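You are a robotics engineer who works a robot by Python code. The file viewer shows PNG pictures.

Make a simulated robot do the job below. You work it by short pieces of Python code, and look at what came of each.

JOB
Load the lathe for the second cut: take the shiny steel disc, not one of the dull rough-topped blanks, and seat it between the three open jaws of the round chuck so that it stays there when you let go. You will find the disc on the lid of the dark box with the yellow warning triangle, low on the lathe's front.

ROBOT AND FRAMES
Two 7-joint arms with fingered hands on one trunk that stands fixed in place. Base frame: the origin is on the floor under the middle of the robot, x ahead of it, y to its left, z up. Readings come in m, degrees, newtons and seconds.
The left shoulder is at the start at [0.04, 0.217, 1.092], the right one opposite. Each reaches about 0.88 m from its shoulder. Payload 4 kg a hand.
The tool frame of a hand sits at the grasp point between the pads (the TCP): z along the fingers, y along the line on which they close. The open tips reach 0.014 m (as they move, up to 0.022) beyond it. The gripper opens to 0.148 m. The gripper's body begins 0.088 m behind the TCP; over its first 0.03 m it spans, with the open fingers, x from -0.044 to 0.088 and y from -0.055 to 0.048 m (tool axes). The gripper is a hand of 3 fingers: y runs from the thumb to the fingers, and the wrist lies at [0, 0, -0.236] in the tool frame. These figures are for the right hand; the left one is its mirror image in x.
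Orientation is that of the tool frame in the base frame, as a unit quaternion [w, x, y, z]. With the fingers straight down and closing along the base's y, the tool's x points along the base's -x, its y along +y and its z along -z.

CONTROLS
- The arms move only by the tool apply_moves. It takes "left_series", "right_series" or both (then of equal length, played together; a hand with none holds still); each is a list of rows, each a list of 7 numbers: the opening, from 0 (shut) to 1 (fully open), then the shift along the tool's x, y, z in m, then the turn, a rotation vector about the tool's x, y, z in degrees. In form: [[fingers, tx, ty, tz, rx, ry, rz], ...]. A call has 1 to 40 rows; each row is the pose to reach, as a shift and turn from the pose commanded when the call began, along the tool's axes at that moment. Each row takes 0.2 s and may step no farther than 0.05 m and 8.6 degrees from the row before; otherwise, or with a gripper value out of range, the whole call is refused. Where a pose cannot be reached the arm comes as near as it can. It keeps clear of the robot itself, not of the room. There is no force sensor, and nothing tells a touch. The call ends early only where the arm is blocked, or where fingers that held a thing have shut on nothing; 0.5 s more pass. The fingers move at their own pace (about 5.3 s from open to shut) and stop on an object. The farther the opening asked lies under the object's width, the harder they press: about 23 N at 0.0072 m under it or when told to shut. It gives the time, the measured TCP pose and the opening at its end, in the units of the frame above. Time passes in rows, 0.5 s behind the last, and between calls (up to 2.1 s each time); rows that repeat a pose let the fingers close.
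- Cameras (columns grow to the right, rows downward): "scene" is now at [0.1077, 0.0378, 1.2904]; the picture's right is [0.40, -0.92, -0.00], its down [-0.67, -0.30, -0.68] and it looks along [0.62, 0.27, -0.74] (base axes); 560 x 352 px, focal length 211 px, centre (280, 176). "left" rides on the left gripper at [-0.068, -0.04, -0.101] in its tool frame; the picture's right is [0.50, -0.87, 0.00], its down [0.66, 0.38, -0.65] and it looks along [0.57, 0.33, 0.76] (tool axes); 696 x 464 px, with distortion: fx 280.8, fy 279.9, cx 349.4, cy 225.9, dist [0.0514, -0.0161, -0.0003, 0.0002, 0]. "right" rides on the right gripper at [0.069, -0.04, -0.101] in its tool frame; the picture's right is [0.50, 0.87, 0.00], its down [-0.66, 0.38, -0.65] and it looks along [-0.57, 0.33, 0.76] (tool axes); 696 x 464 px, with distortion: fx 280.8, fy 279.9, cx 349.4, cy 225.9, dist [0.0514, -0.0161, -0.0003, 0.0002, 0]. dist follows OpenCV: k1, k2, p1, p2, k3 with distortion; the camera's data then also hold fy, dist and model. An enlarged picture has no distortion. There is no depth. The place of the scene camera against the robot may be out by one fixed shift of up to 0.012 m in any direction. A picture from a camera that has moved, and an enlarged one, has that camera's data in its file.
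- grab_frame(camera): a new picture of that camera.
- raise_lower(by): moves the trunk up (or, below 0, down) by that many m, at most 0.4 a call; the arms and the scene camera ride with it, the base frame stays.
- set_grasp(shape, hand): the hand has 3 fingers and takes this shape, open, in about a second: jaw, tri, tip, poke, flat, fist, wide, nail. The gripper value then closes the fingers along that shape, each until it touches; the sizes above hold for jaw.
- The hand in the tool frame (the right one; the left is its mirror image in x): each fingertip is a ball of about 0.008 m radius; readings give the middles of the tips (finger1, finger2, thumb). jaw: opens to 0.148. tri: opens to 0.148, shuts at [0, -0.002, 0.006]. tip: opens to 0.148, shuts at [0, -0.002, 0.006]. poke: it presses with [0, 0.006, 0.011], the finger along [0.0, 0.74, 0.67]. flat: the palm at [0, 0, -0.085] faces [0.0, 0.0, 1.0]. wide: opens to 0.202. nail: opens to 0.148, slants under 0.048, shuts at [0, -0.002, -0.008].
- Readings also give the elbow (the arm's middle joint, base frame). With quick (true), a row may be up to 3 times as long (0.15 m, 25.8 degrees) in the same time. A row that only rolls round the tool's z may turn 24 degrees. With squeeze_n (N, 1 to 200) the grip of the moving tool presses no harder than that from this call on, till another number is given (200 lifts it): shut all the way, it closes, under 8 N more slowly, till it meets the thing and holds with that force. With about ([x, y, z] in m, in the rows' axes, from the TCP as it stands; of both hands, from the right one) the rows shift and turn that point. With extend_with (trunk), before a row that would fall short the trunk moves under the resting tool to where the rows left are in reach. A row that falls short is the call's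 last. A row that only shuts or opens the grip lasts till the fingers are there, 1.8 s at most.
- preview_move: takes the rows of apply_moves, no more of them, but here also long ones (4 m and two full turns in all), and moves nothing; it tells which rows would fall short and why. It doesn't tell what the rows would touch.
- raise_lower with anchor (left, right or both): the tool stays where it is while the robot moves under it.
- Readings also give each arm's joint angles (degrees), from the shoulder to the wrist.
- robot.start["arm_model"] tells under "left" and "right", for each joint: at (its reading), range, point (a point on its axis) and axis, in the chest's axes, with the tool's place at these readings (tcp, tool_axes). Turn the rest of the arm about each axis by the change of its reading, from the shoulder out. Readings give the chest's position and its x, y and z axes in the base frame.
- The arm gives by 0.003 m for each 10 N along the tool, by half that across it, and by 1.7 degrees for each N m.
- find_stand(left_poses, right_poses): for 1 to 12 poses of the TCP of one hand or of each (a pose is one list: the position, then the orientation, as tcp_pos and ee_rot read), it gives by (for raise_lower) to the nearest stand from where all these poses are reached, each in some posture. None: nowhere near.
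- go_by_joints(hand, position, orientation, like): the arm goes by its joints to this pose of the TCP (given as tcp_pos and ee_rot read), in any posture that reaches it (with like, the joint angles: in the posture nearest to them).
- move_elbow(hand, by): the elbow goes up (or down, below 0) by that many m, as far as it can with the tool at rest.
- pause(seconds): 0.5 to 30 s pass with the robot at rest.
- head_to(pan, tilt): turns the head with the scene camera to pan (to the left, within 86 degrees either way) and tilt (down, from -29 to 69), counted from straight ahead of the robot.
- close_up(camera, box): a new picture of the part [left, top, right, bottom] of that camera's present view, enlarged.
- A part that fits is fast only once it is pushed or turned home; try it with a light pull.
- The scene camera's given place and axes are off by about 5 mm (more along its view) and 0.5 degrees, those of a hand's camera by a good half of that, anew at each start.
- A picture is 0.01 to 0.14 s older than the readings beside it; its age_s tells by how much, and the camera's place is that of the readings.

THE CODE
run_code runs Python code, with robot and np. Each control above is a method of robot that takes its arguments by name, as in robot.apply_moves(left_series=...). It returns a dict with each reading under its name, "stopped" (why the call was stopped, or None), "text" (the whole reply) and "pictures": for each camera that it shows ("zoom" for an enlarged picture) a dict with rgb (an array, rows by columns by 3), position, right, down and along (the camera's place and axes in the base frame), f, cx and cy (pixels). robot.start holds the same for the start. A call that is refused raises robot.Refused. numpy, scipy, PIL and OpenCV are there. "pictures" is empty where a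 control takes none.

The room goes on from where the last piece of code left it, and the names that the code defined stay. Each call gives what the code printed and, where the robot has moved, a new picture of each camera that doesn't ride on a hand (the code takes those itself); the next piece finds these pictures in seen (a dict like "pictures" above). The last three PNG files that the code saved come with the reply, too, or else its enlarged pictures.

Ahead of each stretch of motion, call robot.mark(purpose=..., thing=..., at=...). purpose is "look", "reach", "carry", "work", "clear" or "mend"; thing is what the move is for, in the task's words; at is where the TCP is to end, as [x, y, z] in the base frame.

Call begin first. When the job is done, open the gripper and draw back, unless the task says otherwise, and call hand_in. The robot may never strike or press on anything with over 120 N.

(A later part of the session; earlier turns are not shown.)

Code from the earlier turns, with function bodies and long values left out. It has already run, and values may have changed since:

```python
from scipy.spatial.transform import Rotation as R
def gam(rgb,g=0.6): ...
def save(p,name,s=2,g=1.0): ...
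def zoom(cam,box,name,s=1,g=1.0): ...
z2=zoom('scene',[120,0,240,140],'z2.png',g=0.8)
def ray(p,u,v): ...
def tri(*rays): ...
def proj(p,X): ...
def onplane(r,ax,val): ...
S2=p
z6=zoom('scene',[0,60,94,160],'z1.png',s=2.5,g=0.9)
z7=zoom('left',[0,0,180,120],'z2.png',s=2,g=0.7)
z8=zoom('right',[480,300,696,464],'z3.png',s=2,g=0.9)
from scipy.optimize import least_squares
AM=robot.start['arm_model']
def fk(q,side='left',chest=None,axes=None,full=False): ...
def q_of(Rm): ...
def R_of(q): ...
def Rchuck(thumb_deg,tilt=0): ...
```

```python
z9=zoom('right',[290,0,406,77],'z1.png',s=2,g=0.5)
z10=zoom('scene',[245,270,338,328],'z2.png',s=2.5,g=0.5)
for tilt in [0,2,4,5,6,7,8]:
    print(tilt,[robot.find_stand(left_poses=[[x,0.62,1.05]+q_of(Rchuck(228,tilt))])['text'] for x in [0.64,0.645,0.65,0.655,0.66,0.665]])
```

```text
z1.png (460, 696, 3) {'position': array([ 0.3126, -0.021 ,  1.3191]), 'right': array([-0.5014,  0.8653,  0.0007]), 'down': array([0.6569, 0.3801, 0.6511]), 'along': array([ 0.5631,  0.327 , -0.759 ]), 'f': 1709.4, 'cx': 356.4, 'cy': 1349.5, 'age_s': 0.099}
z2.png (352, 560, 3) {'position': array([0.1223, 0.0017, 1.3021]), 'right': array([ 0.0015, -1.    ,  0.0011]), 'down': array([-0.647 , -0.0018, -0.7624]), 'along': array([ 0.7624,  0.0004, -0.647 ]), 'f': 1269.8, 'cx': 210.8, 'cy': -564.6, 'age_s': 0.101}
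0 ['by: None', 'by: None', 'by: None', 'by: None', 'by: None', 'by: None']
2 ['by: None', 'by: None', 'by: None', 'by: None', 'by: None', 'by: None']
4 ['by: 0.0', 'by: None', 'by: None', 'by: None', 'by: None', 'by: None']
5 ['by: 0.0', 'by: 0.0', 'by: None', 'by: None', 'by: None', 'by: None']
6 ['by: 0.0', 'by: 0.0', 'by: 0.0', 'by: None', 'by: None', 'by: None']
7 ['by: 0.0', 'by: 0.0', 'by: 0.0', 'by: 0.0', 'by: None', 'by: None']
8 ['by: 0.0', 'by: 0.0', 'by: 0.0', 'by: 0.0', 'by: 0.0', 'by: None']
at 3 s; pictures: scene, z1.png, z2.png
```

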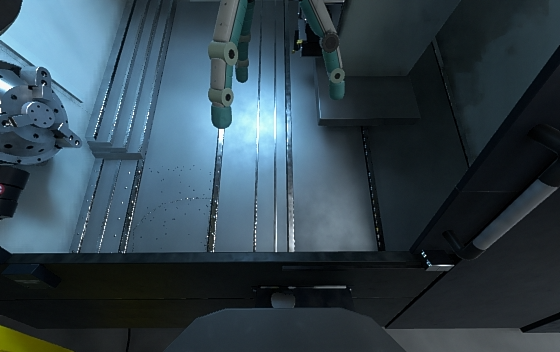

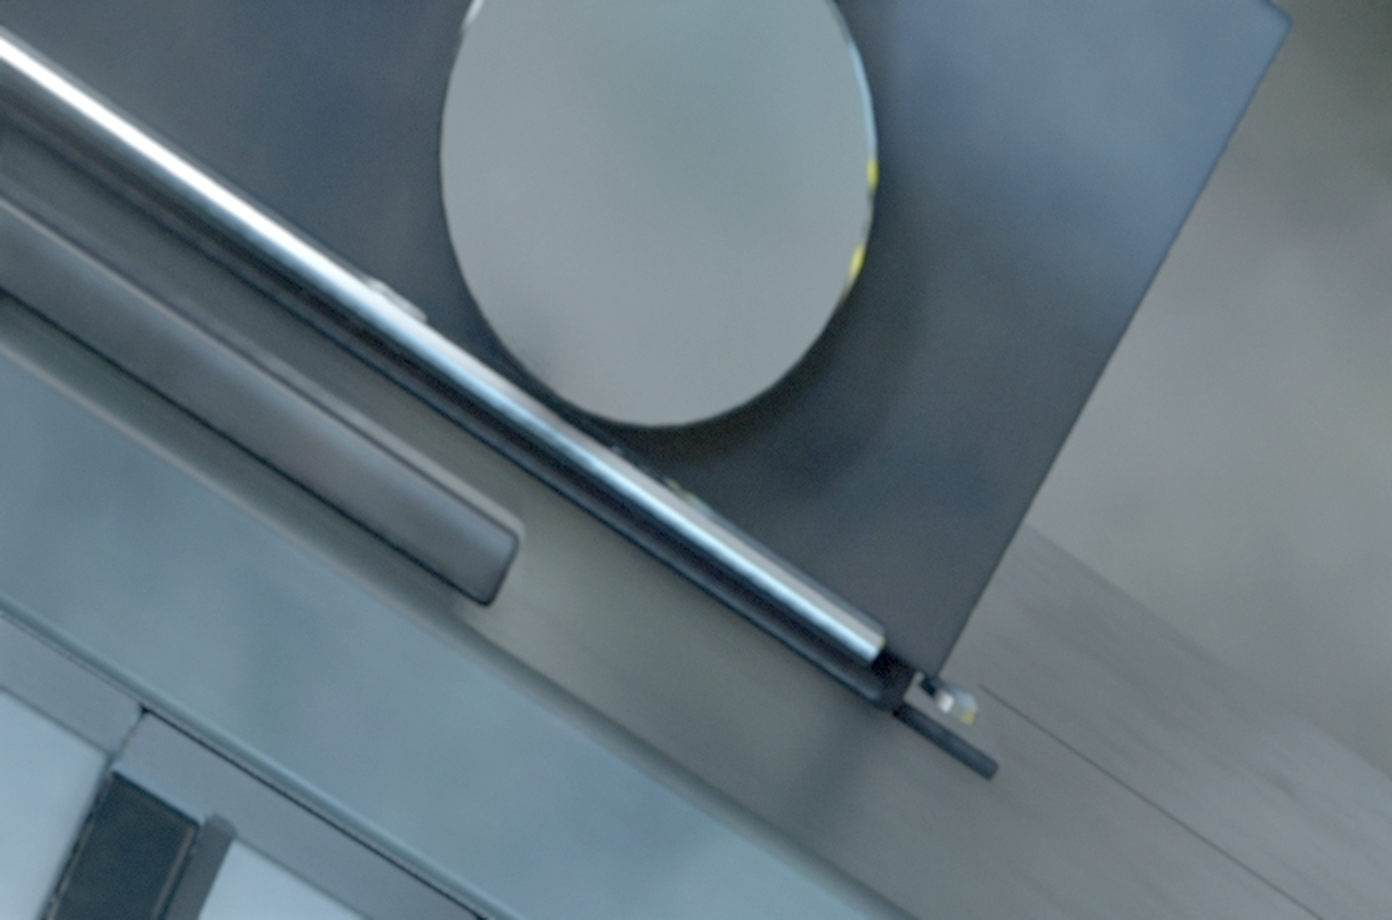

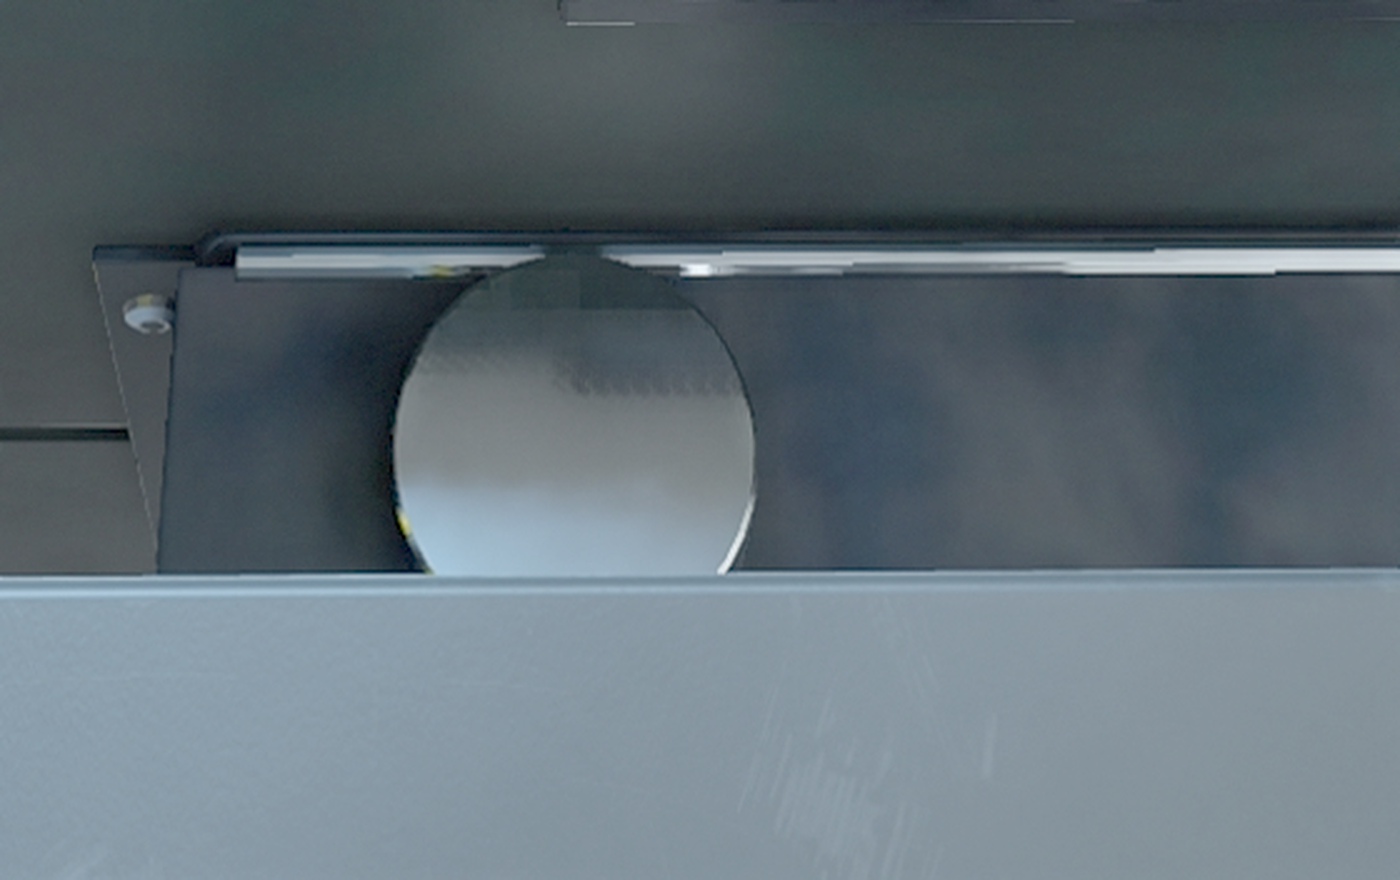

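```python
def circ(P):
    P=np.array(P);A=np.c_[2*P,np.ones(len(P))];s=np.linalg.lstsq(A,(P**2).sum(1),rcond=None)[0]
    c=s[:2];r=np.sqrt(s[2]+c@c);return c,r,np.std(np.linalg.norm(P-c,axis=1))
e9=[(472,2),(441,150),(460,283),(520,365),(590,413),(660,427),(760,395),(830,318),(878,170),(862,55),(835,2)]
e10=[(394,450),(410,365),(460,295),(575,252),(680,290),(735,365),(755,460)]
for zt in [0.61,0.62,0.63,0.64]:
    print(zt,circ([onplane(ray(z9,u/2,v/2),2,zt)[:2] for u,v in e9]),circ([onplane(ray(z10,u/2.5,v/2.5),2,zt)[:2] for u,v in e10]))
print('lid corner',tri(ray(z9,937/2,678/2),ray(z10,179/2.5,268/2.5)))
print('plate corner',tri(ray(z9,999/2,767/2),ray(z10,93/2.5,261/2.5)),tri(ray(z9,991/2,781/2),ray(z10,95/2.5,246/2.5)))
print('hinge',tri(ray(z9,880/2,646/2),ray(z10,237/2.5,262/2.5)))
print('lid front corner',onplane(ray(z9,1292/2,18/2),2,0.6))
print('bar',tri(ray(z9,522/2,535/2),ray(z10,563/2.5,15/2.5)))
def rows_from(cur_p,cur_R,poses):
    out=[]
    for g,p,Rm in poses:
        t=cur_R.T@(np.array(p)-cur_p); rv=np.degrees(R.from_matrix(cur_R.T@Rm).as_rotvec())
        out.append([float(g)]+[float(x) for x in t]+[float(x) for x in rv])
    return out
cp=np.array(robot.start['left_tcp_pos']);cR=R_of(robot.start['left_ee_rot'])
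for tilt in [0,3,5,8]:
    r=robot.preview_move(left_series=rows_from(cp,cR,[(1,[0.55,0.5,1.1],Rchuck(228,10)),(1,[0.655,0.62,1.05],Rchuck(228,tilt))]))
    print(tilt,r['text'])
```

```text
0.61 (array([ 0.3609, -0.0032]), np.float64(0.03662415126067588), np.float64(0.00035994223327784184)) (array([ 0.3663, -0.0081]), np.float64(0.03597819571288808), np.float64(0.00012086261106230619))
0.62 (array([ 0.3602, -0.0035]), np.float64(0.0361076634414614), np.float64(0.00035486618993730966)) (array([ 0.3628, -0.008 ]), np.float64(0.035458354711396564), np.float64(0.00011911629389627082))
0.63 (array([ 0.3595, -0.0037]), np.float64(0.03559117562224226), np.float64(0.00034979014659676137)) (array([ 0.3593, -0.0078]), np.float64(0.03493851370991318), np.float64(0.00011736997673021001))
0.64 (array([ 0.3588, -0.004 ]), np.float64(0.03507468780302575), np.float64(0.0003447141032562136)) (array([ 0.3558, -0.0077]), np.float64(0.03441867270842499), np.float64(0.00011562365956416743))
lid corner (array([0.4007, 0.076 , 0.6067]), [0.0020799153129900023, 0.002079915312990012])
plate corner (array([0.4095, 0.0966, 0.5882]), [0.0021817105020960157, 0.002181710502096033]) (array([0.4121, 0.0963, 0.5895]), [0.002201999515898426, 0.0022019995158984096])
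hinge (array([0.4014, 0.064 , 0.608 ]), [0.0022322653898855854, 0.0022322653898856144])
lid front corner [0.2917 0.0784 0.6   ]
bar (array([ 0.4029, -0.0033,  0.7142]), [0.0020039230904496746, 0.002003923090449707])
0 left hand would fall short: row 2 (row 2: joint 7 at its end (1 is at the shoulder); short by 0.028 m and 2.0 degrees; another posture of the arm reaches the last pose; with extend_with the robot looks for a place from which the rows are in reach)
left fingertips at the last pose, as now bent (base frame): [[0.734, 0.625, 1.034], [0.629, 0.624, 1.129], [0.599, 0.625, 0.99]]
3 left hand would fall short: row 2 (row 2: joint 7 at its end (1 is at the shoulder); short by 0.021 m and 1.0 degrees; another posture of the arm reaches the last pose; with extend_with the robot looks for a place from which the rows are in reach)
left fingertips at the last pose, as now bent (base frame): [[0.734, 0.62, 1.034], [0.629, 0.626, 1.129], [0.6, 0.628, 0.99]]
5 left hand would fall short: row 2 (row 2: joint 7 at its end (1 is at the shoulder); short by 0.018 m and 1.0 degrees; another posture of the arm reaches the last pose; with extend_with the robot looks for a place from which the rows are in reach)
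left fingertips at the last pose, as now bent (base frame): [[0.734, 0.618, 1.034], [0.629, 0.627, 1.129], [0.6, 0.629, 0.99]]
8 left hand would fall short: row 2 (row 2: joint 7 at its end (1 is at the shoulder); short by 0.012 m and 0.0 degrees; another posture of the arm reaches the last pose; with extend_with the robot looks for a place from which the rows are in reach)
left fingertips at the last pose, as now bent (base frame): [[0.734, 0.613, 1.034], [0.63, 0.628, 1.129], [0.601, 0.632, 0.99]]
at 3 s; pictures: scene
```

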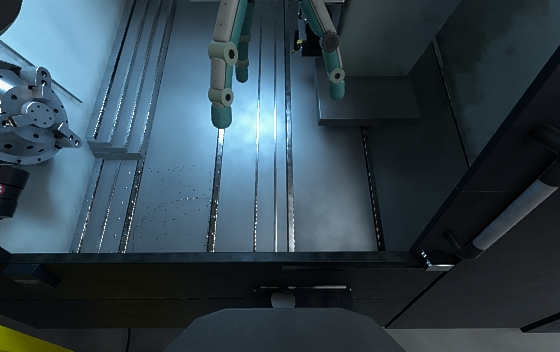

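```python
def Rpick(thumb_deg,lean=0,ldir=0):
    z=np.array([0,0,-1.]);a=np.radians(thumb_deg);y=-np.array([np.cos(a),np.sin(a),0]);x=np.cross(y,z)
    d=np.array([np.cos(np.radians(ldir)),np.sin(np.radians(ldir)),0])
    ax=np.cross(z,d)
    return R.from_rotvec(ax*np.radians(lean)).as_matrix()@np.stack([x,y,z],1)
def line_y(r1,r2):
    (o1,d1),(o2,d2)=r1,r2
    A=np.array([[d1[0],-d2[0]],[d1[2],-d2[2]]]);t=np.linalg.solve(A,(o2-o1)[[0,2]]);return o1+d1*t[0],o2+d2*t[1]
print('sill outer',line_y(ray(z9,700/2,765/2),ray(S2,600/2.4,630/2.4)))
print('sill inner',line_y(ray(z9,300/2,805/2),ray(S2,600/2.4,604.5/2.4)))
print('bar front',line_y(ray(z9,500/2,508/2),ray(z10,600/2.5,24/2.5)))
Rp=Rpick(180,7,20)
for th in [108,228,348]:
  for tilt,x in [(0,0.655),(0,0.663),(0,0.67),(4,0.663),(4,0.675)]:
    path=[(1,[0.35,0.33,0.95],Rpick(225,4,20)),(1,[0.32,0.1,0.78],Rp),(1,[0.345,0,0.70],Rp),(1,[0.36,-0.005,0.635],Rp),(1,[0.33,0.0,0.75],Rp),(1,[0.34,0.1,0.85],Rpick(180,25,80)),(1,[0.55,0.45,1.0],Rchuck((th+180)/2,15)),(1,[x,0.57,1.055],Rchuck(th,tilt)),(1,[x,0.618,1.055],Rchuck(th,tilt))]
    try:
        r=robot.preview_move(left_series=rows_from(cp,cR,path))
        print(th,tilt,x,r['text'])
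    except robot.Refused as e: print(e)
print(r.keys())
```

```text
sill outer (array([0.4113, 0.0345, 0.7438]), array([0.4113, 0.0842, 0.7438]))
sill inner (array([ 0.448 , -0.0148,  0.7352]), array([0.448 , 0.0891, 0.7352]))
bar front (array([ 0.4021, -0.0057,  0.7115]), array([ 0.4021, -0.0122,  0.7115]))
108 0 0.655 left hand would fall short: row 2, 3, 4, 5, 6, 7, 8, 9 (row 2: the arm would meet the robot's body; short by 0.25 m and 40.0 degrees; another posture of the arm reaches the last pose; with extend_with the robot looks for a place from which the rows are in reach)
left fingertips at the last pose, as now bent (base frame): [[0.599, 0.623, 0.995], [0.734, 0.623, 1.039], [0.629, 0.622, 1.134]]
108 0 0.663 left hand would fall short: row 2, 3, 4, 5, 6, 7, 8, 9 (row 2: the arm would meet the robot's body; short by 0.25 m and 40.0 degrees; another posture of the arm reaches the last pose; with extend_with the robot looks for a place from which the rows are in reach)
left fingertips at the last pose, as now bent (base frame): [[0.607, 0.623, 0.995], [0.742, 0.623, 1.039], [0.637, 0.622, 1.134]]
108 0 0.67 left hand would fall short: row 2, 3, 4, 5, 6, 7, 8, 9 (row 2: the arm would meet the robot's body; short by 0.25 m and 40.0 degrees; no clear posture reaches the last pose from here; it does with the tool turned by [5.0, 0.0, -14.0] degrees about the base axes; with extend_with the robot looks for a place from which the rows are in reach)
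left fingertips at the last pose, as now bent (base frame): [[0.614, 0.623, 0.995], [0.749, 0.623, 1.039], [0.644, 0.622, 1.134]]
108 4 0.663 left hand would fall short: row 2, 3, 4, 5, 6, 7, 8, 9 (row 2: the arm would meet the robot's body; short by 0.25 m and 40.0 degrees; another posture of the arm reaches the last pose; with extend_with the robot looks for a place from which the rows are in reach)
left fingertips at the last pose, as now bent (base frame): [[0.608, 0.627, 0.995], [0.742, 0.617, 1.039], [0.637, 0.624, 1.134]]
108 4 0.675 left hand would fall short: row 2, 3, 4, 5, 6, 7, 8, 9 (row 2: the arm would meet the robot's body; short by 0.25 m and 40.0 degrees; another posture of the arm reaches the last pose; with extend_with the robot looks for a place from which the rows are in reach)
left fingertips at the last pose, as now bent (base frame): [[0.62, 0.627, 0.995], [0.754, 0.617, 1.039], [0.649, 0.624, 1.134]]
228 0 0.655 left hand would fall short: row 2, 3, 4, 5, 6, 7, 8, 9 (row 2: the arm would meet the robot's body; short by 0.25 m and 40.0 degrees; another posture of the arm reaches the last pose; with extend_with the robot looks for a place from which the rows are in reach)
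left fingertips at the last pose, as now bent (base frame): [[0.734, 0.623, 1.039], [0.629, 0.622, 1.134], [0.599, 0.623, 0.995]]
228 0 0.663 left hand would fall short: row 2, 3, 4, 5, 6, 7, 8, 9 (row 2: the arm would meet the robot's body; short by 0.25 m and 40.0 degrees; another posture of the arm reaches the last pose; with extend_with the robot looks for a place from which the rows are in reach)
left fingertips at the last pose, as now bent (base frame): [[0.742, 0.623, 1.039], [0.637, 0.622, 1.134], [0.607, 0.623, 0.995]]
228 0 0.67 left hand would fall short: row 2, 3, 4, 5, 6, 7, 8, 9 (row 2: the arm would meet the robot's body; short by 0.25 m and 40.0 degrees; no clear posture reaches the last pose from here; it does with the tool turned by [1.0, 0.0, -15.0] degrees about the base axes; with extend_with the robot looks for a place from which the rows are in reach)
left fingertips at the last pose, as now bent (base frame): [[0.749, 0.623, 1.039], [0.644, 0.622, 1.134], [0.614, 0.623, 0.995]]
228 4 0.663 left hand would fall short: row 2, 3, 4, 5, 6, 7, 8, 9 (row 2: the arm would meet the robot's body; short by 0.25 m and 40.0 degrees; another posture of the arm reaches the last pose; with extend_with the robot looks for a place from which the rows are in reach)
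left fingertips at the last pose, as now bent (base frame): [[0.742, 0.617, 1.039], [0.637, 0.624, 1.134], [0.608, 0.626, 0.995]]
228 4 0.675 left hand would fall short: row 2, 3, 4, 5, 6, 7, 8, 9 (row 2: the arm would meet the robot's body; short by 0.25 m and 40.0 degrees; another posture of the arm reaches the last pose; with extend_with the robot looks for a place from which the rows are in reach)
left fingertips at the last pose, as now bent (base frame): [[0.754, 0.617, 1.039], [0.649, 0.624, 1.134], [0.62, 0.626, 0.995]]
348 0 0.655 left hand would fall short: row 2, 3, 4, 5, 6, 7, 8, 9 (row 2: the arm would meet the robot's body; short by 0.25 m and 40.0 degrees; another posture of the arm reaches the last pose; with extend_with the robot looks for a place from which the rows are in reach)
left fingertips at the last pose, as now bent (base frame): [[0.629, 0.622, 1.134], [0.599, 0.623, 0.995], [0.734, 0.623, 1.039]]
348 0 0.663 left hand would fall short: row 2, 3, 4, 5, 6, 7, 8, 9 (row 2: the arm would meet the robot's body; short by 0.25 m and 40.0 degrees; another posture of the arm reaches the last pose; with extend_with the robot looks for a place from which the rows are in reach)
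left fingertips at the last pose, as now bent (base frame): [[0.637, 0.622, 1.134], [0.607, 0.623, 0.995], [0.742, 0.623, 1.039]]
348 0 0.67 left hand would fall short: row 2, 3, 4, 5, 6, 7, 8, 9 (row 2: the arm would meet the robot's body; short by 0.25 m and 40.0 degrees; no clear posture reaches the last pose from here; it does with the tool turned by [-3.0, 0.0, -15.0] degrees about the base axes; with extend_with the robot looks for a place from which the rows are in reach)
left fingertips at the last pose, as now bent (base frame): [[0.644, 0.622, 1.134], [0.614, 0.623, 0.995], [0.749, 0.623, 1.039]]
348 4 0.663 left hand would fall short: row 2, 3, 4, 5, 6, 7, 8, 9 (row 2: the arm would meet the robot's body; short by 0.25 m and 40.0 degrees; another posture of the arm reaches the last pose; with extend_with the robot looks for a place from which the rows are in reach)
left fingertips at the last pose, as now bent (base frame): [[0.637, 0.624, 1.134], [0.608, 0.627, 0.995], [0.742, 0.617, 1.039]]
348 4 0.675 left hand would fall short: row 2, 3, 4, 5, 6, 7, 8, 9 (row 2: the arm would meet the robot's body; short by 0.25 m and 40.0 degrees; another posture of the arm reaches the last pose; with extend_with the robot looks for a place from which the rows are in reach)
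left fingertips at the last pose, as now bent (base frame): [[0.649, 0.624, 1.134], [0.62, 0.627, 0.995], [0.754, 0.617, 1.039]]
dict_keys(['stopped', 'text', 'left hand would fall short', 'left fingertips at the last pose, as now bent (base frame)', 'pictures'])
at 3 s; pictures: scene
```

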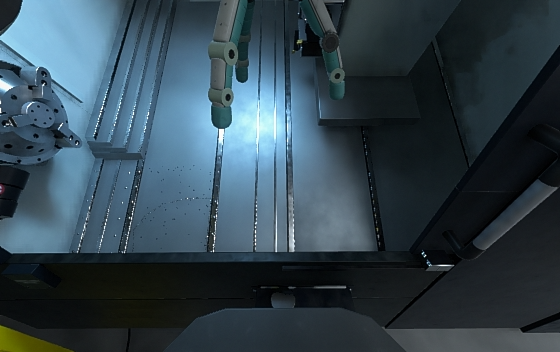

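```python
LO=np.array(AM['left']['range'])[:,0];HI=np.array(AM['left']['range'])[:,1]
OFF=np.array([0.004,0.001,-0.003])
def swivel(pts):
    S,E,W=pts[1],pts[3],pts[5];n=(W-S)/np.linalg.norm(W-S)
    up=np.array([0,0,1.]);u=up-n*(up@n);u/=np.linalg.norm(u);v=np.cross(u,n)
    e=E-S;return np.degrees(np.arctan2(e@v,e@u))   # 0 up, +90 outward (left), 180 down
def ik(p,Rm,sw,q0,chest=None):
    def f(q):
        pp,RR,pts=fk(q,chest=chest,full=True)
        ds=(swivel(pts)-sw+180)%360-180
        return np.r_[(pp-p)*100,R.from_matrix(RR.T@Rm).as_rotvec()*30,ds*0.02]
    s=least_squares(f,np.clip(q0,LO+.1,HI-.1),bounds=(LO,HI),max_nfev=80)
    return s.x,np.linalg.norm(s.fun)
q0=np.array(robot.start['left_joint angles'])
print('start swivel',swivel(fk(q0,full=True)[2]))
rng=np.random.default_rng(0)
def fam(p,Rm,sws,n=8):
    for sw in sws:
        sols=[]
        for k in range(n):
            q,e=ik(np.array(p),Rm,sw,np.r_[50,30,0,60,rng.uniform(-140,140,3)])
            if e<0.05 and not any(np.abs(q-s).max()<3 for s in sols): sols.append(q)
        for q in sols: print(sw,np.round(q),'elbow',fk(q,full=True)[2][3])
print('grasp');fam([0.36,-0.005,0.635],Rp,[30,60,90,120])
print('chuck108');fam([0.655,0.618,1.055],Rchuck(108,4),[0,60,120,180,-120])
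```

```text
start swivel -80.72706085558903
grasp
60 [  86.   -1. -132.  107.   83.  -67.  138.] elbow [0.4028 0.1881 1.0479]
90 [  68.   10. -109.  107. -153.   97. -103.] elbow [0.3752 0.2499 0.9477]
90 [  68.   10. -109.  107.   85.  -97.  135.] elbow [0.3752 0.2499 0.9477]
120 [  47.   12.  -83.  107.   86. -126.  133.] elbow [0.3086 0.2627 0.8475]
chuck108
60 [  97.   31. -123.   42.   64. -112.  -20.] elbow [0.3655 0.3845 1.1141]
120 [  76.   31.  -55.   42.    7. -112.  -44.] elbow [0.3604 0.3831 1.0282]
120 [ 76.  31. -55.  42. 114. 112.  63.] elbow [0.3604 0.3831 1.0282]
180 [67. 14.  6. 42. 72. 85. 62.] elbow [0.3778 0.3105 0.9852]
180 [ 67.  14.   6.  42. -58. -85. -69.] elbow [0.3778 0.3105 0.9852]
-120 [78. -1. 62. 42. 21. 58. 81.] elbow [0.4003 0.2394 1.0282]
-120 [  78.   -1.   62.   42. -128.  -58.  -68.] elbow [0.4003 0.2394 1.0282]
at 3 s; pictures: none, as the robot has not moved
```

```python
def showpath(qa,qb,n=10):
    pa=fk(qa)[0];pb=fk(qb)[0]
    for s in np.linspace(0,1,n+1):
        q=qa+(qb-qa)*s;p,Rm,pts=fk(q,full=True)
        d=pb-pa;t=np.clip((p-pa)@d/(d@d),0,1)
        print('%.1f'%s,'tcp',np.round(p,2),'z',np.round(Rm[:,2],2),'wr',np.round(pts[5],2),'el',np.round(pts[3],2),'dev %.2f'%np.linalg.norm(p-pa-t*d))
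for P,sw in [([0.32,0.12,0.80],100),([0.36,0.25,0.90],90)]:
    qb,e=ik(np.array(P),Rp,sw,np.array([68,10,-109,107,85,-97,135.]))
    print(P,np.round(qb),e);showpath(q0,qb)
```

```text
[0.32, 0.12, 0.8] [  72.   31.  -85.  142.  119. -130.  155.] 6.4977243457614215e-12
0.0 tcp [0.4  0.48 1.24] z [ 0.  0. -1.] wr [0.4  0.48 1.48] el [0.31 0.25 1.33] dev 0.00
0.1 tcp [0.3  0.56 1.26] z [-0.26  0.29 -0.92] wr [0.36 0.49 1.48] el [0.33 0.27 1.31] dev 0.14
0.2 tcp [0.2  0.61 1.33] z [-0.52  0.57 -0.64] wr [0.32 0.48 1.48] el [0.35 0.28 1.28] dev 0.26
0.3 tcp [0.13 0.59 1.46] z [-0.72  0.68 -0.14] wr [0.3  0.43 1.49] el [0.36 0.3  1.26] dev 0.37
0.4 tcp [0.12 0.48 1.59] z [-0.74  0.51  0.44] wr [0.29 0.36 1.49] el [0.37 0.31 1.22] dev 0.45
0.5 tcp [0.19 0.3  1.66] z [-0.52  0.04  0.85] wr [0.31 0.29 1.46] el [0.38 0.32 1.19] dev 0.50
0.6 tcp [0.3  0.09 1.6 ] z [-0.14 -0.54  0.83] wr [0.33 0.22 1.4 ] el [0.38 0.33 1.15] dev 0.54
0.7 tcp [ 0.4  -0.06  1.4 ] z [ 0.2  -0.92  0.33] wr [0.35 0.16 1.32] el [0.39 0.34 1.11] dev 0.52
0.8 tcp [ 0.43 -0.09  1.14] z [ 0.31 -0.88 -0.36] wr [0.36 0.12 1.23] el [0.38 0.35 1.07] dev 0.39
0.9 tcp [ 0.39 -0.01  0.92] z [ 0.21 -0.47 -0.86] wr [0.34 0.1  1.12] el [0.37 0.36 1.03] dev 0.19
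1.0 tcp [0.32 0.12 0.8 ] z [ 0.11  0.04 -0.99] wr [0.29 0.11 1.03] el [0.35 0.38 1.  ] dev 0.00
[0.36, 0.25, 0.9] [  99.   58.  -91.  138.  128. -112.  117.] 6.705320008981995e-12
0.0 tcp [0.4  0.48 1.24] z [ 0.  0. -1.] wr [0.4  0.48 1.48] el [0.31 0.25 1.33] dev 0.00
0.1 tcp [0.28 0.57 1.26] z [-0.19  0.26 -0.95] wr [0.33 0.51 1.49] el [0.32 0.29 1.32] dev 0.15
0.2 tcp [0.15 0.63 1.33] z [-0.45  0.51 -0.74] wr [0.26 0.51 1.5 ] el [0.32 0.32 1.31] dev 0.30
0.3 tcp [0.05 0.62 1.44] z [-0.71  0.62 -0.33] wr [0.21 0.47 1.51] el [0.32 0.34 1.29] dev 0.43
0.4 tcp [-0.01  0.53  1.57] z [-0.86  0.46  0.21] wr [0.2  0.42 1.52] el [0.32 0.37 1.27] dev 0.52
0.5 tcp [0.04 0.36 1.67] z [-0.73  0.03  0.68] wr [0.21 0.35 1.51] el [0.32 0.39 1.25] dev 0.57
0.6 tcp [0.17 0.17 1.66] z [-0.3  -0.51  0.81] wr [0.24 0.29 1.47] el [0.32 0.42 1.23] dev 0.56
0.7 tcp [0.34 0.05 1.52] z [ 0.22 -0.86  0.46] wr [0.29 0.25 1.41] el [0.31 0.44 1.21] dev 0.51
0.8 tcp [0.45 0.03 1.28] z [ 0.52 -0.83 -0.19] wr [0.33 0.23 1.33] el [0.3  0.46 1.18] dev 0.40
0.9 tcp [0.45 0.12 1.05] z [ 0.44 -0.46 -0.77] wr [0.34 0.23 1.23] el [0.28 0.49 1.15] dev 0.21
1.0 tcp [0.36 0.25 0.9 ] z [ 0.11  0.04 -0.99] wr [0.33 0.24 1.13] el [0.26 0.51 1.13] dev 0.00
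at 3 s; pictures: none, as the robot has not moved
```

```python
c0=np.array(robot.start['chest position'])
for dz in [0,0.05,0.1,0.15]:
  for lean,ld in [(7,20),(7,-30),(12,-30)]:
    for sw in [120,135,150,165,180]:
        q,e=ik(np.array([0.36,-0.005,0.635]),Rpick(180,lean,ld),sw,np.array([30,5,-50,107,150,130,0.]),chest=c0+[0,0,dz])
        q2,e2=ik(np.array([0.36,-0.005,0.635]),Rpick(180,lean,ld),sw,np.array([30,5,-50,107,150,130,-100.]),chest=c0+[0,0,dz])
        if e2<e:q,e=q2,e2
        if e<0.05: print(dz,lean,ld,sw,np.round(q),fk(q,chest=c0+[0,0,dz],full=True)[2][3])
```

```text
0 7 20 135 [  37.    9.  -71.  107.  158.  140. -156.] [0.266 0.249 0.806]
0 7 -30 135 [  34.   12.  -66.  110.  164.  132. -154.] [0.2514 0.2661 0.7974]
0 7 -30 150 [  26.    8.  -56.  110.  148.  143. -172.] [0.2141 0.2414 0.7712]
0 12 -30 135 [  33.   14.  -68.  114.  164.  126. -149.] [0.2447 0.2799 0.7953]
0 12 -30 150 [  23.   10.  -56.  114.  149.  136. -167.] [0.2006 0.2526 0.7653]
0.05 7 20 135 [  34.   10.  -73.  100.  164.  126. -149.] [0.2496 0.2506 0.844 ]
0.05 7 20 150 [  24.    6.  -60.  100.  148.  134. -167.] [0.2049 0.2276 0.8156]
0.05 7 -30 150 [  23.    8.  -57.  103.  156.  127. -164.] [0.1964 0.2452 0.8126]
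0.05 12 -30 150 [  21.   10.  -58.  106.  156.  120. -159.] [0.1833 0.2576 0.8079]
0.1 7 20 150 [  22.    6.  -61.   92.  155.  119. -159.] [0.1928 0.2267 0.8598]
0.1 7 20 165 [  15.    1.  -50.   92.  143.  122. -172.] [0.1542 0.1985 0.8451]
0.1 7 -30 150 [  21.    8.  -59.   95.  162.  112. -158.] [0.1841 0.2441 0.8569]
0.1 7 -30 165 [  13.    2.  -46.   95.  150.  117. -172.] [0.1435 0.2107 0.8413]
0.1 12 -30 150 [  19.   10.  -59.   98.  161.  107. -154.] [0.1708 0.2569 0.8528]
0.1 12 -30 165 [  11.    4.  -47.   98.  152.  110. -168.] [0.1283 0.223  0.8372]
0.15 7 20 150 [  21.    5.  -63.   82.  161.  105. -153.] [0.185  0.2192 0.9062]
0.15 7 20 165 [  14.   -0.  -50.   82.  150.  108. -165.] [0.1474 0.1926 0.8933]
0.15 7 -30 165 [  12.    2.  -47.   85.  156.  103. -166.] [0.1391 0.2073 0.8901]
0.15 12 -30 165 [  10.    4.  -47.   88.  157.   96. -162.] [0.1239 0.2198 0.8861]
at 3 s; pictures: none, as the robot has not moved
```

```python
for P,Rm,sw in [([0.35,0.08,0.76],Rpick(60,20,-40),140),([0.35,0.02,0.72],Rpick(60,15,-40),140)]:
    qb,e=ik(np.array(P),Rm,sw,np.array([40,10,-56,120,148,143,80.]))
    print(P,np.round(qb),e);showpath(q0,qb)
def prev(path,side='left'):
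    try:
        r=robot.preview_move(**{side+'_series':rows_from(cp,cR,path)})
        return r['text'].split('\n')[0]
    except robot.Refused as e: return str(e)
for th in [420,180]:
  for mid,lean in [([0.45,0.42,1.0],30),([0.40,0.45,0.9],10),([0.5,0.42,1.05],50),([0.36,0.45,0.85],0)]:
    Rp=Rpick(th,7,-30)
    path=[(1,mid,Rpick((270+th)/2,lean,0)),(1,[0.36,0.2,0.82],Rpick(270+(th-270)*.85,20,-20)),(1,[0.35,0.02,0.72],Rpick(th,15,-30)),(1,[0.36,-0.005,0.635],Rp)]
    print(th,mid,lean,prev(path))
```

```text
[0.35, 0.08, 0.76] [ 30.  23. -46. 141. 149. 160.  62.] 5.818908663378971e-14
0.0 tcp [0.4  0.48 1.24] z [ 0.  0. -1.] wr [0.4  0.48 1.48] el [0.31 0.25 1.33] dev 0.00
0.1 tcp [0.42 0.5  1.21] z [ 0.11  0.05 -0.99] wr [0.39 0.49 1.44] el [0.35 0.27 1.29] dev 0.05
0.2 tcp [0.44 0.53 1.19] z [ 0.22  0.19 -0.96] wr [0.39 0.49 1.41] el [0.37 0.28 1.23] dev 0.09
0.3 tcp [0.46 0.55 1.19] z [ 0.31  0.37 -0.87] wr [0.39 0.46 1.39] el [0.39 0.28 1.18] dev 0.11
0.4 tcp [0.49 0.55 1.19] z [ 0.41  0.54 -0.73] wr [0.39 0.42 1.37] el [0.4  0.29 1.12] dev 0.12
0.5 tcp [0.53 0.51 1.19] z [ 0.53  0.62 -0.57] wr [0.41 0.37 1.33] el [0.4  0.3  1.06] dev 0.14
0.6 tcp [0.58 0.44 1.17] z [ 0.67  0.58 -0.46] wr [0.42 0.31 1.28] el [0.38 0.31 1.  ] dev 0.18
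0.7 tcp [0.6  0.34 1.1 ] z [ 0.79  0.41 -0.45] wr [0.42 0.25 1.21] el [0.36 0.32 0.94] dev 0.22
0.8 tcp [0.59 0.24 0.99] z [ 0.8   0.17 -0.58] wr [0.4  0.2  1.13] el [0.33 0.32 0.89] dev 0.21
0.9 tcp [0.5  0.14 0.86] z [ 0.63 -0.07 -0.78] wr [0.35 0.16 1.05] el [0.28 0.33 0.84] dev 0.14
1.0 tcp [0.35 0.08 0.76] z [ 0.26 -0.22 -0.94] wr [0.29 0.13 0.98] el [0.23 0.34 0.8 ] dev 0.00
[0.35, 0.02, 0.72] [ 33.  16. -58. 129. 151. 152.  73.] 6.273046379740759e-11
0.0 tcp [0.4  0.48 1.24] z [ 0.  0. -1.] wr [0.4  0.48 1.48] el [0.31 0.25 1.33] dev 0.00
0.1 tcp [0.42 0.5  1.22] z [ 0.1   0.08 -0.99] wr [0.4  0.48 1.45] el [0.35 0.26 1.29] dev 0.04
0.2 tcp [0.44 0.52 1.21] z [ 0.19  0.24 -0.95] wr [0.4  0.47 1.43] el [0.37 0.27 1.24] dev 0.07
0.3 tcp [0.47 0.53 1.21] z [ 0.28  0.43 -0.86] wr [0.41 0.43 1.41] el [0.39 0.27 1.19] dev 0.10
0.4 tcp [0.51 0.52 1.22] z [ 0.39  0.58 -0.72] wr [0.42 0.38 1.38] el [0.4  0.27 1.13] dev 0.12
0.5 tcp [0.56 0.47 1.21] z [ 0.52  0.64 -0.56] wr [0.44 0.32 1.34] el [0.4  0.27 1.07] dev 0.17
0.6 tcp [0.61 0.39 1.17] z [ 0.67  0.58 -0.47] wr [0.46 0.25 1.28] el [0.39 0.28 1.01] dev 0.22
0.7 tcp [0.64 0.28 1.09] z [ 0.77  0.41 -0.48] wr [0.46 0.19 1.2 ] el [0.37 0.28 0.95] dev 0.26
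0.8 tcp [0.61 0.17 0.96] z [ 0.76  0.17 -0.62] wr [0.43 0.13 1.11] el [0.34 0.28 0.89] dev 0.24
0.9 tcp [0.51 0.08 0.83] z [ 0.57 -0.04 -0.82] wr [0.38 0.09 1.02] el [0.3  0.29 0.84] dev 0.16
1.0 tcp [0.35 0.02 0.72] z [ 0.2  -0.17 -0.97] wr [0.3  0.06 0.95] el [0.25 0.29 0.8 ] dev 0.00
420 [0.45, 0.42, 1.0] 30 left hand would fall short: row 2, 3, 4 (row 2: joint 6, 7 at its end (1 is at the shoulder); short by 0.286 m and 55.0 degrees; another posture of the arm reaches the last pose; with extend_with the robot looks for a place from which the rows are in reach)
420 [0.4, 0.45, 0.9] 10 left hand would fall short: row 2, 3, 4 (row 2: joint 6, 7 at its end (1 is at the shoulder); short by 0.247 m and 51.0 degrees; another posture of the arm reaches the last pose; with extend_with the robot looks for a place from which the rows are in reach)
420 [0.5, 0.42, 1.05] 50 left hand would fall short: row 1, 2, 3, 4 (row 1: joint 6, 7 at its end (1 is at the shoulder); short by 0.008 m and 3.0 degrees; another posture of the arm reaches the last pose; with extend_with the robot looks for a place from which the rows are in reach)
420 [0.36, 0.45, 0.85] 0 left hand would fall short: row 2, 3, 4 (row 2: joint 6, 7 at its end (1 is at the shoulder); short by 0.228 m and 52.0 degrees; another posture of the arm reaches the last pose; with extend_with the robot looks for a place from which the rows are in reach)
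180 [0.45, 0.42, 1.0] 30 left hand would fall short: row 2, 3, 4 (row 2: joint 4 at its end (1 is at the shoulder); short by 0.099 m and 11.0 degrees; another posture of the arm reaches the last pose; with extend_with the robot looks for a place from which the rows are in reach)
180 [0.4, 0.45, 0.9] 10 left hand would fall short: row 2, 3, 4 (row 2: the arm would meet the other arm; short by 0.073 m and 9.0 degrees; another posture of the arm reaches the last pose; with extend_with the robot looks for a place from which the rows are in reach)
180 [0.5, 0.42, 1.05] 50 left hand would fall short: row 2, 3, 4 (row 2: joint 4 at its end (1 is at the shoulder); short by 0.133 m and 17.0 degrees; another posture of the arm reaches the last pose; with extend_with the robot looks for a place from which the rows are in reach)
180 [0.36, 0.45, 0.85] 0 left hand would fall short: row 2, 3, 4 (row 2: the arm would meet the other arm; short by 0.074 m and 11.0 degrees; another posture of the arm reaches the last pose; with extend_with the robot looks for a place from which the rows are in reach)
at 3 s; pictures: scene
```

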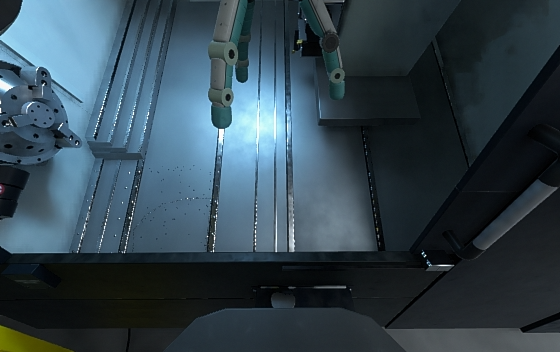

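```python
def fkm(q):
    p,Rm=fk(q);return p+OFF,Rm
for P,Rm,sw in [([0.40,0.10,0.83],Rpick(60,32,-25),150),([0.38,0.06,0.81],Rpick(60,28,-35),145),([0.42,0.15,0.85],Rpick(60,35,-15),160)]:
    qb,e=ik(np.array(P)-OFF,Rm,sw,np.array([40,10,-56,120,148,143,80.]))
    print(P,np.round(qb),e)
    path=[(1,)+fkm(q0+(qb-q0)*s) for s in np.linspace(0.1,1,10)]
    print(prev(path))
    for ld in [0,-30]:
        p2=path+[(1,[0.345,0.02,0.73],Rpick(60,17,-35)),(1,[0.36,-0.005,0.635],Rpick(60,7,ld))]
        print('  ',prev(p2))
```

```text
[0.4, 0.1, 0.83] [ 38.  24. -42. 144. 145. 164.  57.] 0.9756551069384901
left hand would fall short: row 9, 10 (row 9: the arm would meet the robot's body; short by 0.078 m and 17.0 degrees; another posture of the arm reaches the last pose; with extend_with the robot looks for a place from which the rows are in reach)
   left hand would fall short: row 9, 10, 11, 12 (row 9: the arm would meet the robot's body; short by 0.078 m and 17.0 degrees; another posture of the arm reaches the last pose; with extend_with the robot looks for a place from which the rows are in reach)
   left hand would fall short: row 9, 10, 11, 12 (row 9: the arm would meet the robot's body; short by 0.078 m and 17.0 degrees; another posture of the arm reaches the last pose; with extend_with the robot looks for a place from which the rows are in reach)
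[0.38, 0.06, 0.81] [ 37.  20. -47. 143. 146. 164.  62.] 0.12030490136396756
left hand would fall short: row 9, 10 (row 9: the arm would meet the robot's body; short by 0.116 m and 25.0 degrees; another posture of the arm reaches the last pose; with extend_with the robot looks for a place from which the rows are in reach)
   left hand would fall short: row 9, 10, 11, 12 (row 9: the arm would meet the robot's body; short by 0.116 m and 25.0 degrees; another posture of the arm reaches the last pose; with extend_with the robot looks for a place from which the rows are in reach)
   left hand would fall short: row 9, 10, 11, 12 (row 9: the arm would meet the robot's body; short by 0.116 m and 25.0 degrees; another posture of the arm reaches the last pose; with extend_with the robot looks for a place from which the rows are in reach)
[0.42, 0.15, 0.85] [ 39.  29. -36. 144. 145. 164.  50.] 1.5817712856328052
left hand would fall short: row 9, 10 (row 9: the arm would meet the robot's body; short by 0.052 m and 12.0 degrees; another posture of the arm reaches the last pose; with extend_with the robot looks for a place from which the rows are in reach)
   left hand would fall short: row 9, 10, 11, 12 (row 9: the arm would meet the robot's body; short by 0.052 m and 12.0 degrees; another posture of the arm reaches the last pose; with extend_with the robot looks for a place from which the rows are in reach)
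   left hand would fall short: row 9, 10, 11, 12 (row 9: the arm would meet the robot's body; short by 0.052 m and 12.0 degrees; another posture of the arm reaches the last pose; with extend_with the robot looks for a place from which the rows are in reach)
at 3 s; pictures: scene
```

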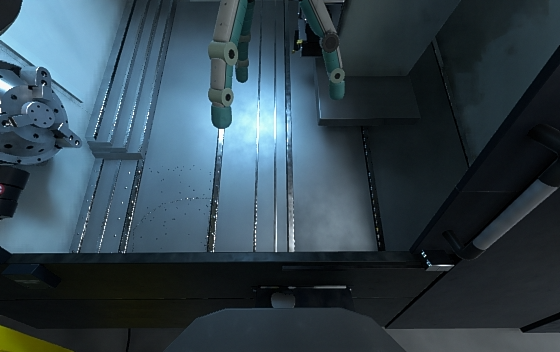

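```python
TIPS=np.array([[-0.071,0.041,0.006],[0.071,0.041,0.006],[0,-0.082,0.006],[-0.075,-0.045,-0.101]])
def campose(p,Rm):
    return dict(position=p+Rm@np.array([-0.068,-0.04,-0.101]),right=Rm@np.array([0.5,-0.866,0]),down=Rm@np.array([0.655,0.378,-0.654]),along=Rm@np.array([0.567,0.327,0.756]),f=280.8,cx=349.4,cy=225.9)
def evalpath(qa,qb):
    P=[];T=[]
    for s in np.linspace(0,1,21):
        p,Rm=fkm(qa+(qb-qa)*s);P.append(p);T.append(p+TIPS@Rm.T)
    P=np.array(P);T=np.concatenate(T)
    d=P[-1]-P[0];t=np.clip((P-P[0])@d/(d@d),0,1)
    return 'len %.2f straight %.2f dev %.2f ymax %.3f zmin %.3f'%(np.linalg.norm(np.diff(P,axis=0),axis=1).sum(),np.linalg.norm(d),np.linalg.norm(P-P[0]-t[:,None]*d,axis=1).max(),T[:,1].max(),T[:,2].min())
for P in [[0.48,0.15,0.88],[0.45,0.05,0.84],[0.52,0.25,0.95],[0.55,0.3,1.0]]:
  for lean,ld in [(25,-30),(35,-20),(45,-20)]:
    for sw in [135,150,165]:
        qb,e=ik(np.array(P)-OFF,Rpick(50,lean,ld),sw,np.array([40,10,-56,120,148,143,80.]))
        if e<0.01: print(P,lean,ld,sw,np.round(qb),evalpath(q0,qb))
print('corridor')
for P,lean in [([0.36,-0.005,0.635],7),([0.35,0,0.70],10),([0.35,0,0.76],13),([0.37,0.0,0.80],18),([0.42,0.03,0.83],25)]:
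  for ld in [-45,-20]:
    ok=[]
    for sw in range(110,185,5):
        qb,e=ik(np.array(P)-OFF,Rpick(60,lean,ld),sw,np.array([40,10,-56,120,148,143,80.]))
        if e<0.01: ok.append((sw,np.round(qb)))
    print(P,lean,ld,ok[:1],ok[-1:])
```

```text
[0.48, 0.15, 0.88] 45 -20 150 [ 32.  23. -21. 141. 153. 146.  38.] len 0.75 straight 0.49 dev 0.16 ymax 0.642 zmin 0.819
[0.45, 0.05, 0.84] 25 -30 135 [ 50.  19. -48. 129. 160. 156.  58.] len 0.93 straight 0.59 dev 0.23 ymax 0.604 zmin 0.802
[0.45, 0.05, 0.84] 35 -20 135 [ 46.  19. -51. 136. 145. 155.  56.] len 0.91 straight 0.59 dev 0.21 ymax 0.605 zmin 0.789
[0.45, 0.05, 0.84] 45 -20 135 [ 40.  21. -53. 141. 144. 140.  66.] len 0.91 straight 0.59 dev 0.20 ymax 0.615 zmin 0.779
[0.45, 0.05, 0.84] 45 -20 150 [ 31.  13. -41. 141. 132. 148.  44.] len 0.82 straight 0.59 dev 0.18 ymax 0.602 zmin 0.779
[0.45, 0.05, 0.84] 45 -20 165 [ 23.   3. -31. 141. 120. 154.  23.] len 0.77 straight 0.59 dev 0.17 ymax 0.584 zmin 0.779
corridor
[0.36, -0.005, 0.635] 7 -45 [(140, array([ 32.,  12., -63., 111., 163., 134.,  83.]))] [(180, array([ 11.,  -7., -34., 111., 112., 159.,  26.]))]
[0.36, -0.005, 0.635] 7 -20 [(135, array([ 35.,  12., -69., 111., 164., 133.,  88.]))] [(180, array([ 10.,  -8., -36., 111., 108., 159.,  25.]))]
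[0.35, 0, 0.7] 10 -45 [(135, array([ 38.,  14., -65., 122., 162., 145.,  84.]))] [(145, array([ 31.,  10., -57., 122., 143., 161.,  63.]))]
[0.35, 0, 0.7] 10 -20 [(130, array([ 42.,  13., -71., 122., 161., 147.,  88.]))] [(140, array([ 35.,  10., -63., 122., 140., 163.,  66.]))]
[0.35, 0, 0.76] 13 -45 [(135, array([ 43.,  12., -61., 129., 153., 163.,  75.]))] [(135, array([ 43.,  12., -61., 129., 153., 163.,  75.]))]
[0.35, 0, 0.76] 13 -20 [(125, array([ 51.,  12., -72., 129., 160., 157.,  89.]))] [(125, array([ 51.,  12., -72., 129., 160., 157.,  89.]))]
[0.37, 0.0, 0.8] 18 -45 [(135, array([ 47.,  13., -57., 132., 155., 164.,  74.]))] [(135, array([ 47.,  13., -57., 132., 155., 164.,  74.]))]
[0.37, 0.0, 0.8] 18 -20 [] []
[0.42, 0.03, 0.83] 25 -45 [(140, array([ 45.,  16., -45., 131., 162., 156.,  69.]))] [(140, array([ 45.,  16., -45., 131., 162., 156.,  69.]))]
[0.42, 0.03, 0.83] 25 -20 [(125, array([ 56.,  18., -62., 132., 159., 156.,  81.]))] [(125, array([ 56.,  18., -62., 132., 159., 156.,  81.]))]
at 3 s; pictures: none, as the robot has not moved
```

```python
from scipy.optimize import minimize
import time
_ax=[np.array(a)/np.linalg.norm(a) for a in AM['left']['axis']];_pt=np.array(AM['left']['point']);_at=np.array(AM['left']['at'])
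_C=np.array(robot.start['chest axes']).T
def fkb(Q):
    n=len(Q);Rm=np.tile(np.eye(3),(n,1,1));t=np.zeros((n,3));pts=[]
    for i in range(7):
        pts.append((Rm@_pt[i]+t)@_C.T+c0+OFF)
        Ri=R.from_rotvec(np.radians(Q[:,i]-_at[i])[:,None]*_ax[i]).as_matrix()
        t=t+np.einsum('nij,nj->ni',Rm,_pt[i]-Ri@_pt[i]);Rm=Rm@Ri
    return (Rm@np.array(AM['left']['tcp'])+t)@_C.T+c0+OFF,_C@Rm@np.array(AM['left']['tool_axes']).T,pts
print('corridor B')
for P,lean in [([0.36,-0.005,0.635],7),([0.34,0,0.72],7),([0.35,0,0.80],10),([0.42,0.05,0.85],30)]:
    ok=[]
    for sw in range(50,185,10):
        qb,e=ik(np.array(P)-OFF,Rpick(180,lean,-20),sw,np.array([60,10,-90,120,90,-120,130.]))
        if e<0.01: ok.append((sw,np.round(qb)))
    print(P,lean,ok[:1],ok[len(ok)//2],ok[-1:])
q2,_=ik(np.array([0.36,0.0,0.80])-OFF,Rpick(180,15,-20),105,np.array([60,10,-90,120,90,-120,130.]));print(q2)
S=np.linspace(0,1,15)[:,None]
def cost(q1,verbose=False):
    Q=np.r_[q0+(q1-q0)*S,(q1+(q2-q1)*S)[1:]]
    P,Rm,pts=fkb(Q);T=P[:,None,:]+np.einsum('nij,kj->nki',Rm,TIPS)
    L=np.linalg.norm(np.diff(P,axis=0),axis=1).sum()
    rr=R.from_matrix(Rm);A=(rr[:-1].inv()*rr[1:]).magnitude().sum()
    P1=P[:15];d=P1[-1]-P1[0];t=np.clip((P1-P1[0])@d/(d@d),0,1);dev=np.linalg.norm(P1-P1[0]-t[:,None]*d,axis=1).max()
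    sink=min(P1[0,2],P1[-1,2])-P1[:,2].min()
    allp=np.concatenate([T.reshape(-1,3),pts[5],pts[3]])
    dr=np.sqrt((allp[:,0]-0.38)**2+(allp[:,1]-0.02)**2+np.maximum(1.22-allp[:,2],0)**2).min()
    pen=max(dev-0.16,0)+max(T[:,:,1].max()-0.59,0)+max(sink-0.03,0)+max(0.17-dr,0)+max(T[:,:,0].max()-0.78,0)
    if verbose: print('L',L,'A',np.degrees(A),'dev',dev,'ymax',T[:,:,1].max(),'dr',dr,'sink',sink)
    return L+0.1*A+20*pen
t0=time.time();best=[]
bnds=list(zip(LO+10,HI-10));bnds[5]=(-100,-25)
for k in range(8):
    x0=np.array([rng.uniform(40,80),rng.uniform(0,30),rng.uniform(-90,60),rng.uniform(30,110),rng.uniform(0,140),-30,rng.uniform(60,160)])
    s=minimize(cost,x0,method='Powell',bounds=bnds,options=dict(maxfev=2500))
    s=minimize(cost,s.x,method='Nelder-Mead',bounds=bnds,options=dict(maxfev=2000))
    best.append((s.fun,s.x));print(round(s.fun,3),np.round(s.x))
    if time.time()-t0>60:break
best.sort(key=lambda a:a[0]);q1=best[0][1];cost(q1,True);showpath(q0,q1,6);showpath(q1,q2,6)
```

```text
corridor B
[0.36, -0.005, 0.635] 7 [(50, array([  91.,   -3., -139.,  111.,   74.,  -54.,  143.]))] (120, array([  46.,   15.,  -82.,  111.,   83., -120.,  129.])) [(180, array([  10.,   -8.,  -36.,  111.,   68., -159.,  105.]))]
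[0.34, 0, 0.72] 7 [(50, array([ 102.,   -1., -133.,  123.,   82.,  -58.,  147.]))] (90, array([  76.,   13., -104.,  123.,   94., -102.,  145.])) [(130, array([  45.,   12.,  -70.,  123.,  113., -156.,  158.]))]
[0.35, 0, 0.8] 10 [(50, array([ 113.,    3., -126.,  129.,   91.,  -60.,  144.]))] (90, array([  84.,   14.,  -96.,  129.,  105., -108.,  150.])) [(120, array([  60.,   12.,  -72.,  129.,  128., -156.,  170.]))]
[0.42, 0.05, 0.85] 30 [(50, array([ 117.,   15., -130.,  138.,   68.,  -69.,  156.]))] (90, array([  85.,   28.,  -93.,  138.,   88., -109.,  146.])) [(120, array([  59.,   23.,  -64.,  138.,  107., -149.,  152.]))]
[  70.9198   14.7719  -84.3232  131.0197  107.4686 -129.3063  156.9765]
2.214 [  2.   2. -23. 129.   4. -26. 103.]
2.199 [  1.   1. -18. 134.  11. -25.  83.]
2.19 [-12.   7. -30. 134.   1. -25.  82.]
2.274 [  4. -11. -23. 122.  34. -25.  87.]
2.262 [-12.   1. -20. 134. -34. -27. 162.]
2.286 [ -3.  -1. -19. 134.   1. -42.  58.]
2.217 [ -2.  -3. -16. 134.  28. -28.  87.]
4.832 [ 34. -13.  58.  58. 148. -25. 126.]
L 1.5042399982088237 A 392.7827442422637 dev 0.16000000023408106 ymax 0.5867827772895885 dr 0.17000000240492835 sink 0.0
0.0 tcp [0.4  0.48 1.24] z [ 0.  0. -1.] wr [0.4  0.48 1.48] el [0.31 0.25 1.33] dev 0.00
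0.2 tcp [0.29 0.54 1.21] z [-0.67  0.26 -0.69] wr [0.45 0.48 1.37] el [0.39 0.26 1.21] dev 0.13
0.3 tcp [0.26 0.52 1.28] z [-0.94  0.35  0.04] wr [0.48 0.44 1.27] el [0.4  0.26 1.07] dev 0.16
0.5 tcp [0.34 0.42 1.33] z [-0.62  0.26  0.74] wr [0.49 0.36 1.15] el [0.37 0.25 0.93] dev 0.12
0.7 tcp [0.47 0.28 1.26] z [0.04 0.04 1.  ] wr [0.46 0.27 1.02] el [0.27 0.25 0.81] dev 0.15
0.8 tcp [0.51 0.13 1.07] z [ 0.65 -0.23  0.73] wr [0.36 0.18 0.9 ] el [0.14 0.25 0.74] dev 0.13
1.0 tcp [0.41 0.   0.88] z [ 0.87 -0.47  0.15] wr [0.21 0.11 0.84] el [-0.01  0.24  0.73] dev 0.00
0.0 tcp [0.41 0.   0.88] z [ 0.87 -0.47  0.15] wr [0.21 0.11 0.84] el [-0.01  0.24  0.73] dev 0.00
0.2 tcp [ 0.41 -0.08  0.89] z [ 0.71 -0.7   0.05] wr [0.24 0.09 0.88] el [0.07 0.25 0.73] dev 0.08
0.3 tcp [ 0.38 -0.14  0.89] z [ 0.48 -0.87 -0.12] wr [0.26 0.06 0.92] el [0.16 0.25 0.75] dev 0.15
0.5 tcp [ 0.34 -0.17  0.87] z [ 0.25 -0.89 -0.38] wr [0.28 0.04 0.95] el [0.23 0.26 0.78] dev 0.18
0.7 tcp [ 0.31 -0.14  0.83] z [ 0.12 -0.74 -0.67] wr [0.28 0.03 0.98] el [0.3  0.27 0.84] dev 0.15
0.8 tcp [ 0.32 -0.08  0.8 ] z [ 0.12 -0.44 -0.89] wr [0.29 0.02 1.01] el [0.35 0.27 0.9 ] dev 0.09
1.0 tcp [ 0.36 -0.    0.8 ] z [ 0.24 -0.09 -0.97] wr [0.3  0.02 1.03] el [0.38 0.28 0.98] dev 0.00
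at 3 s; pictures: none, as the robot has not moved
```

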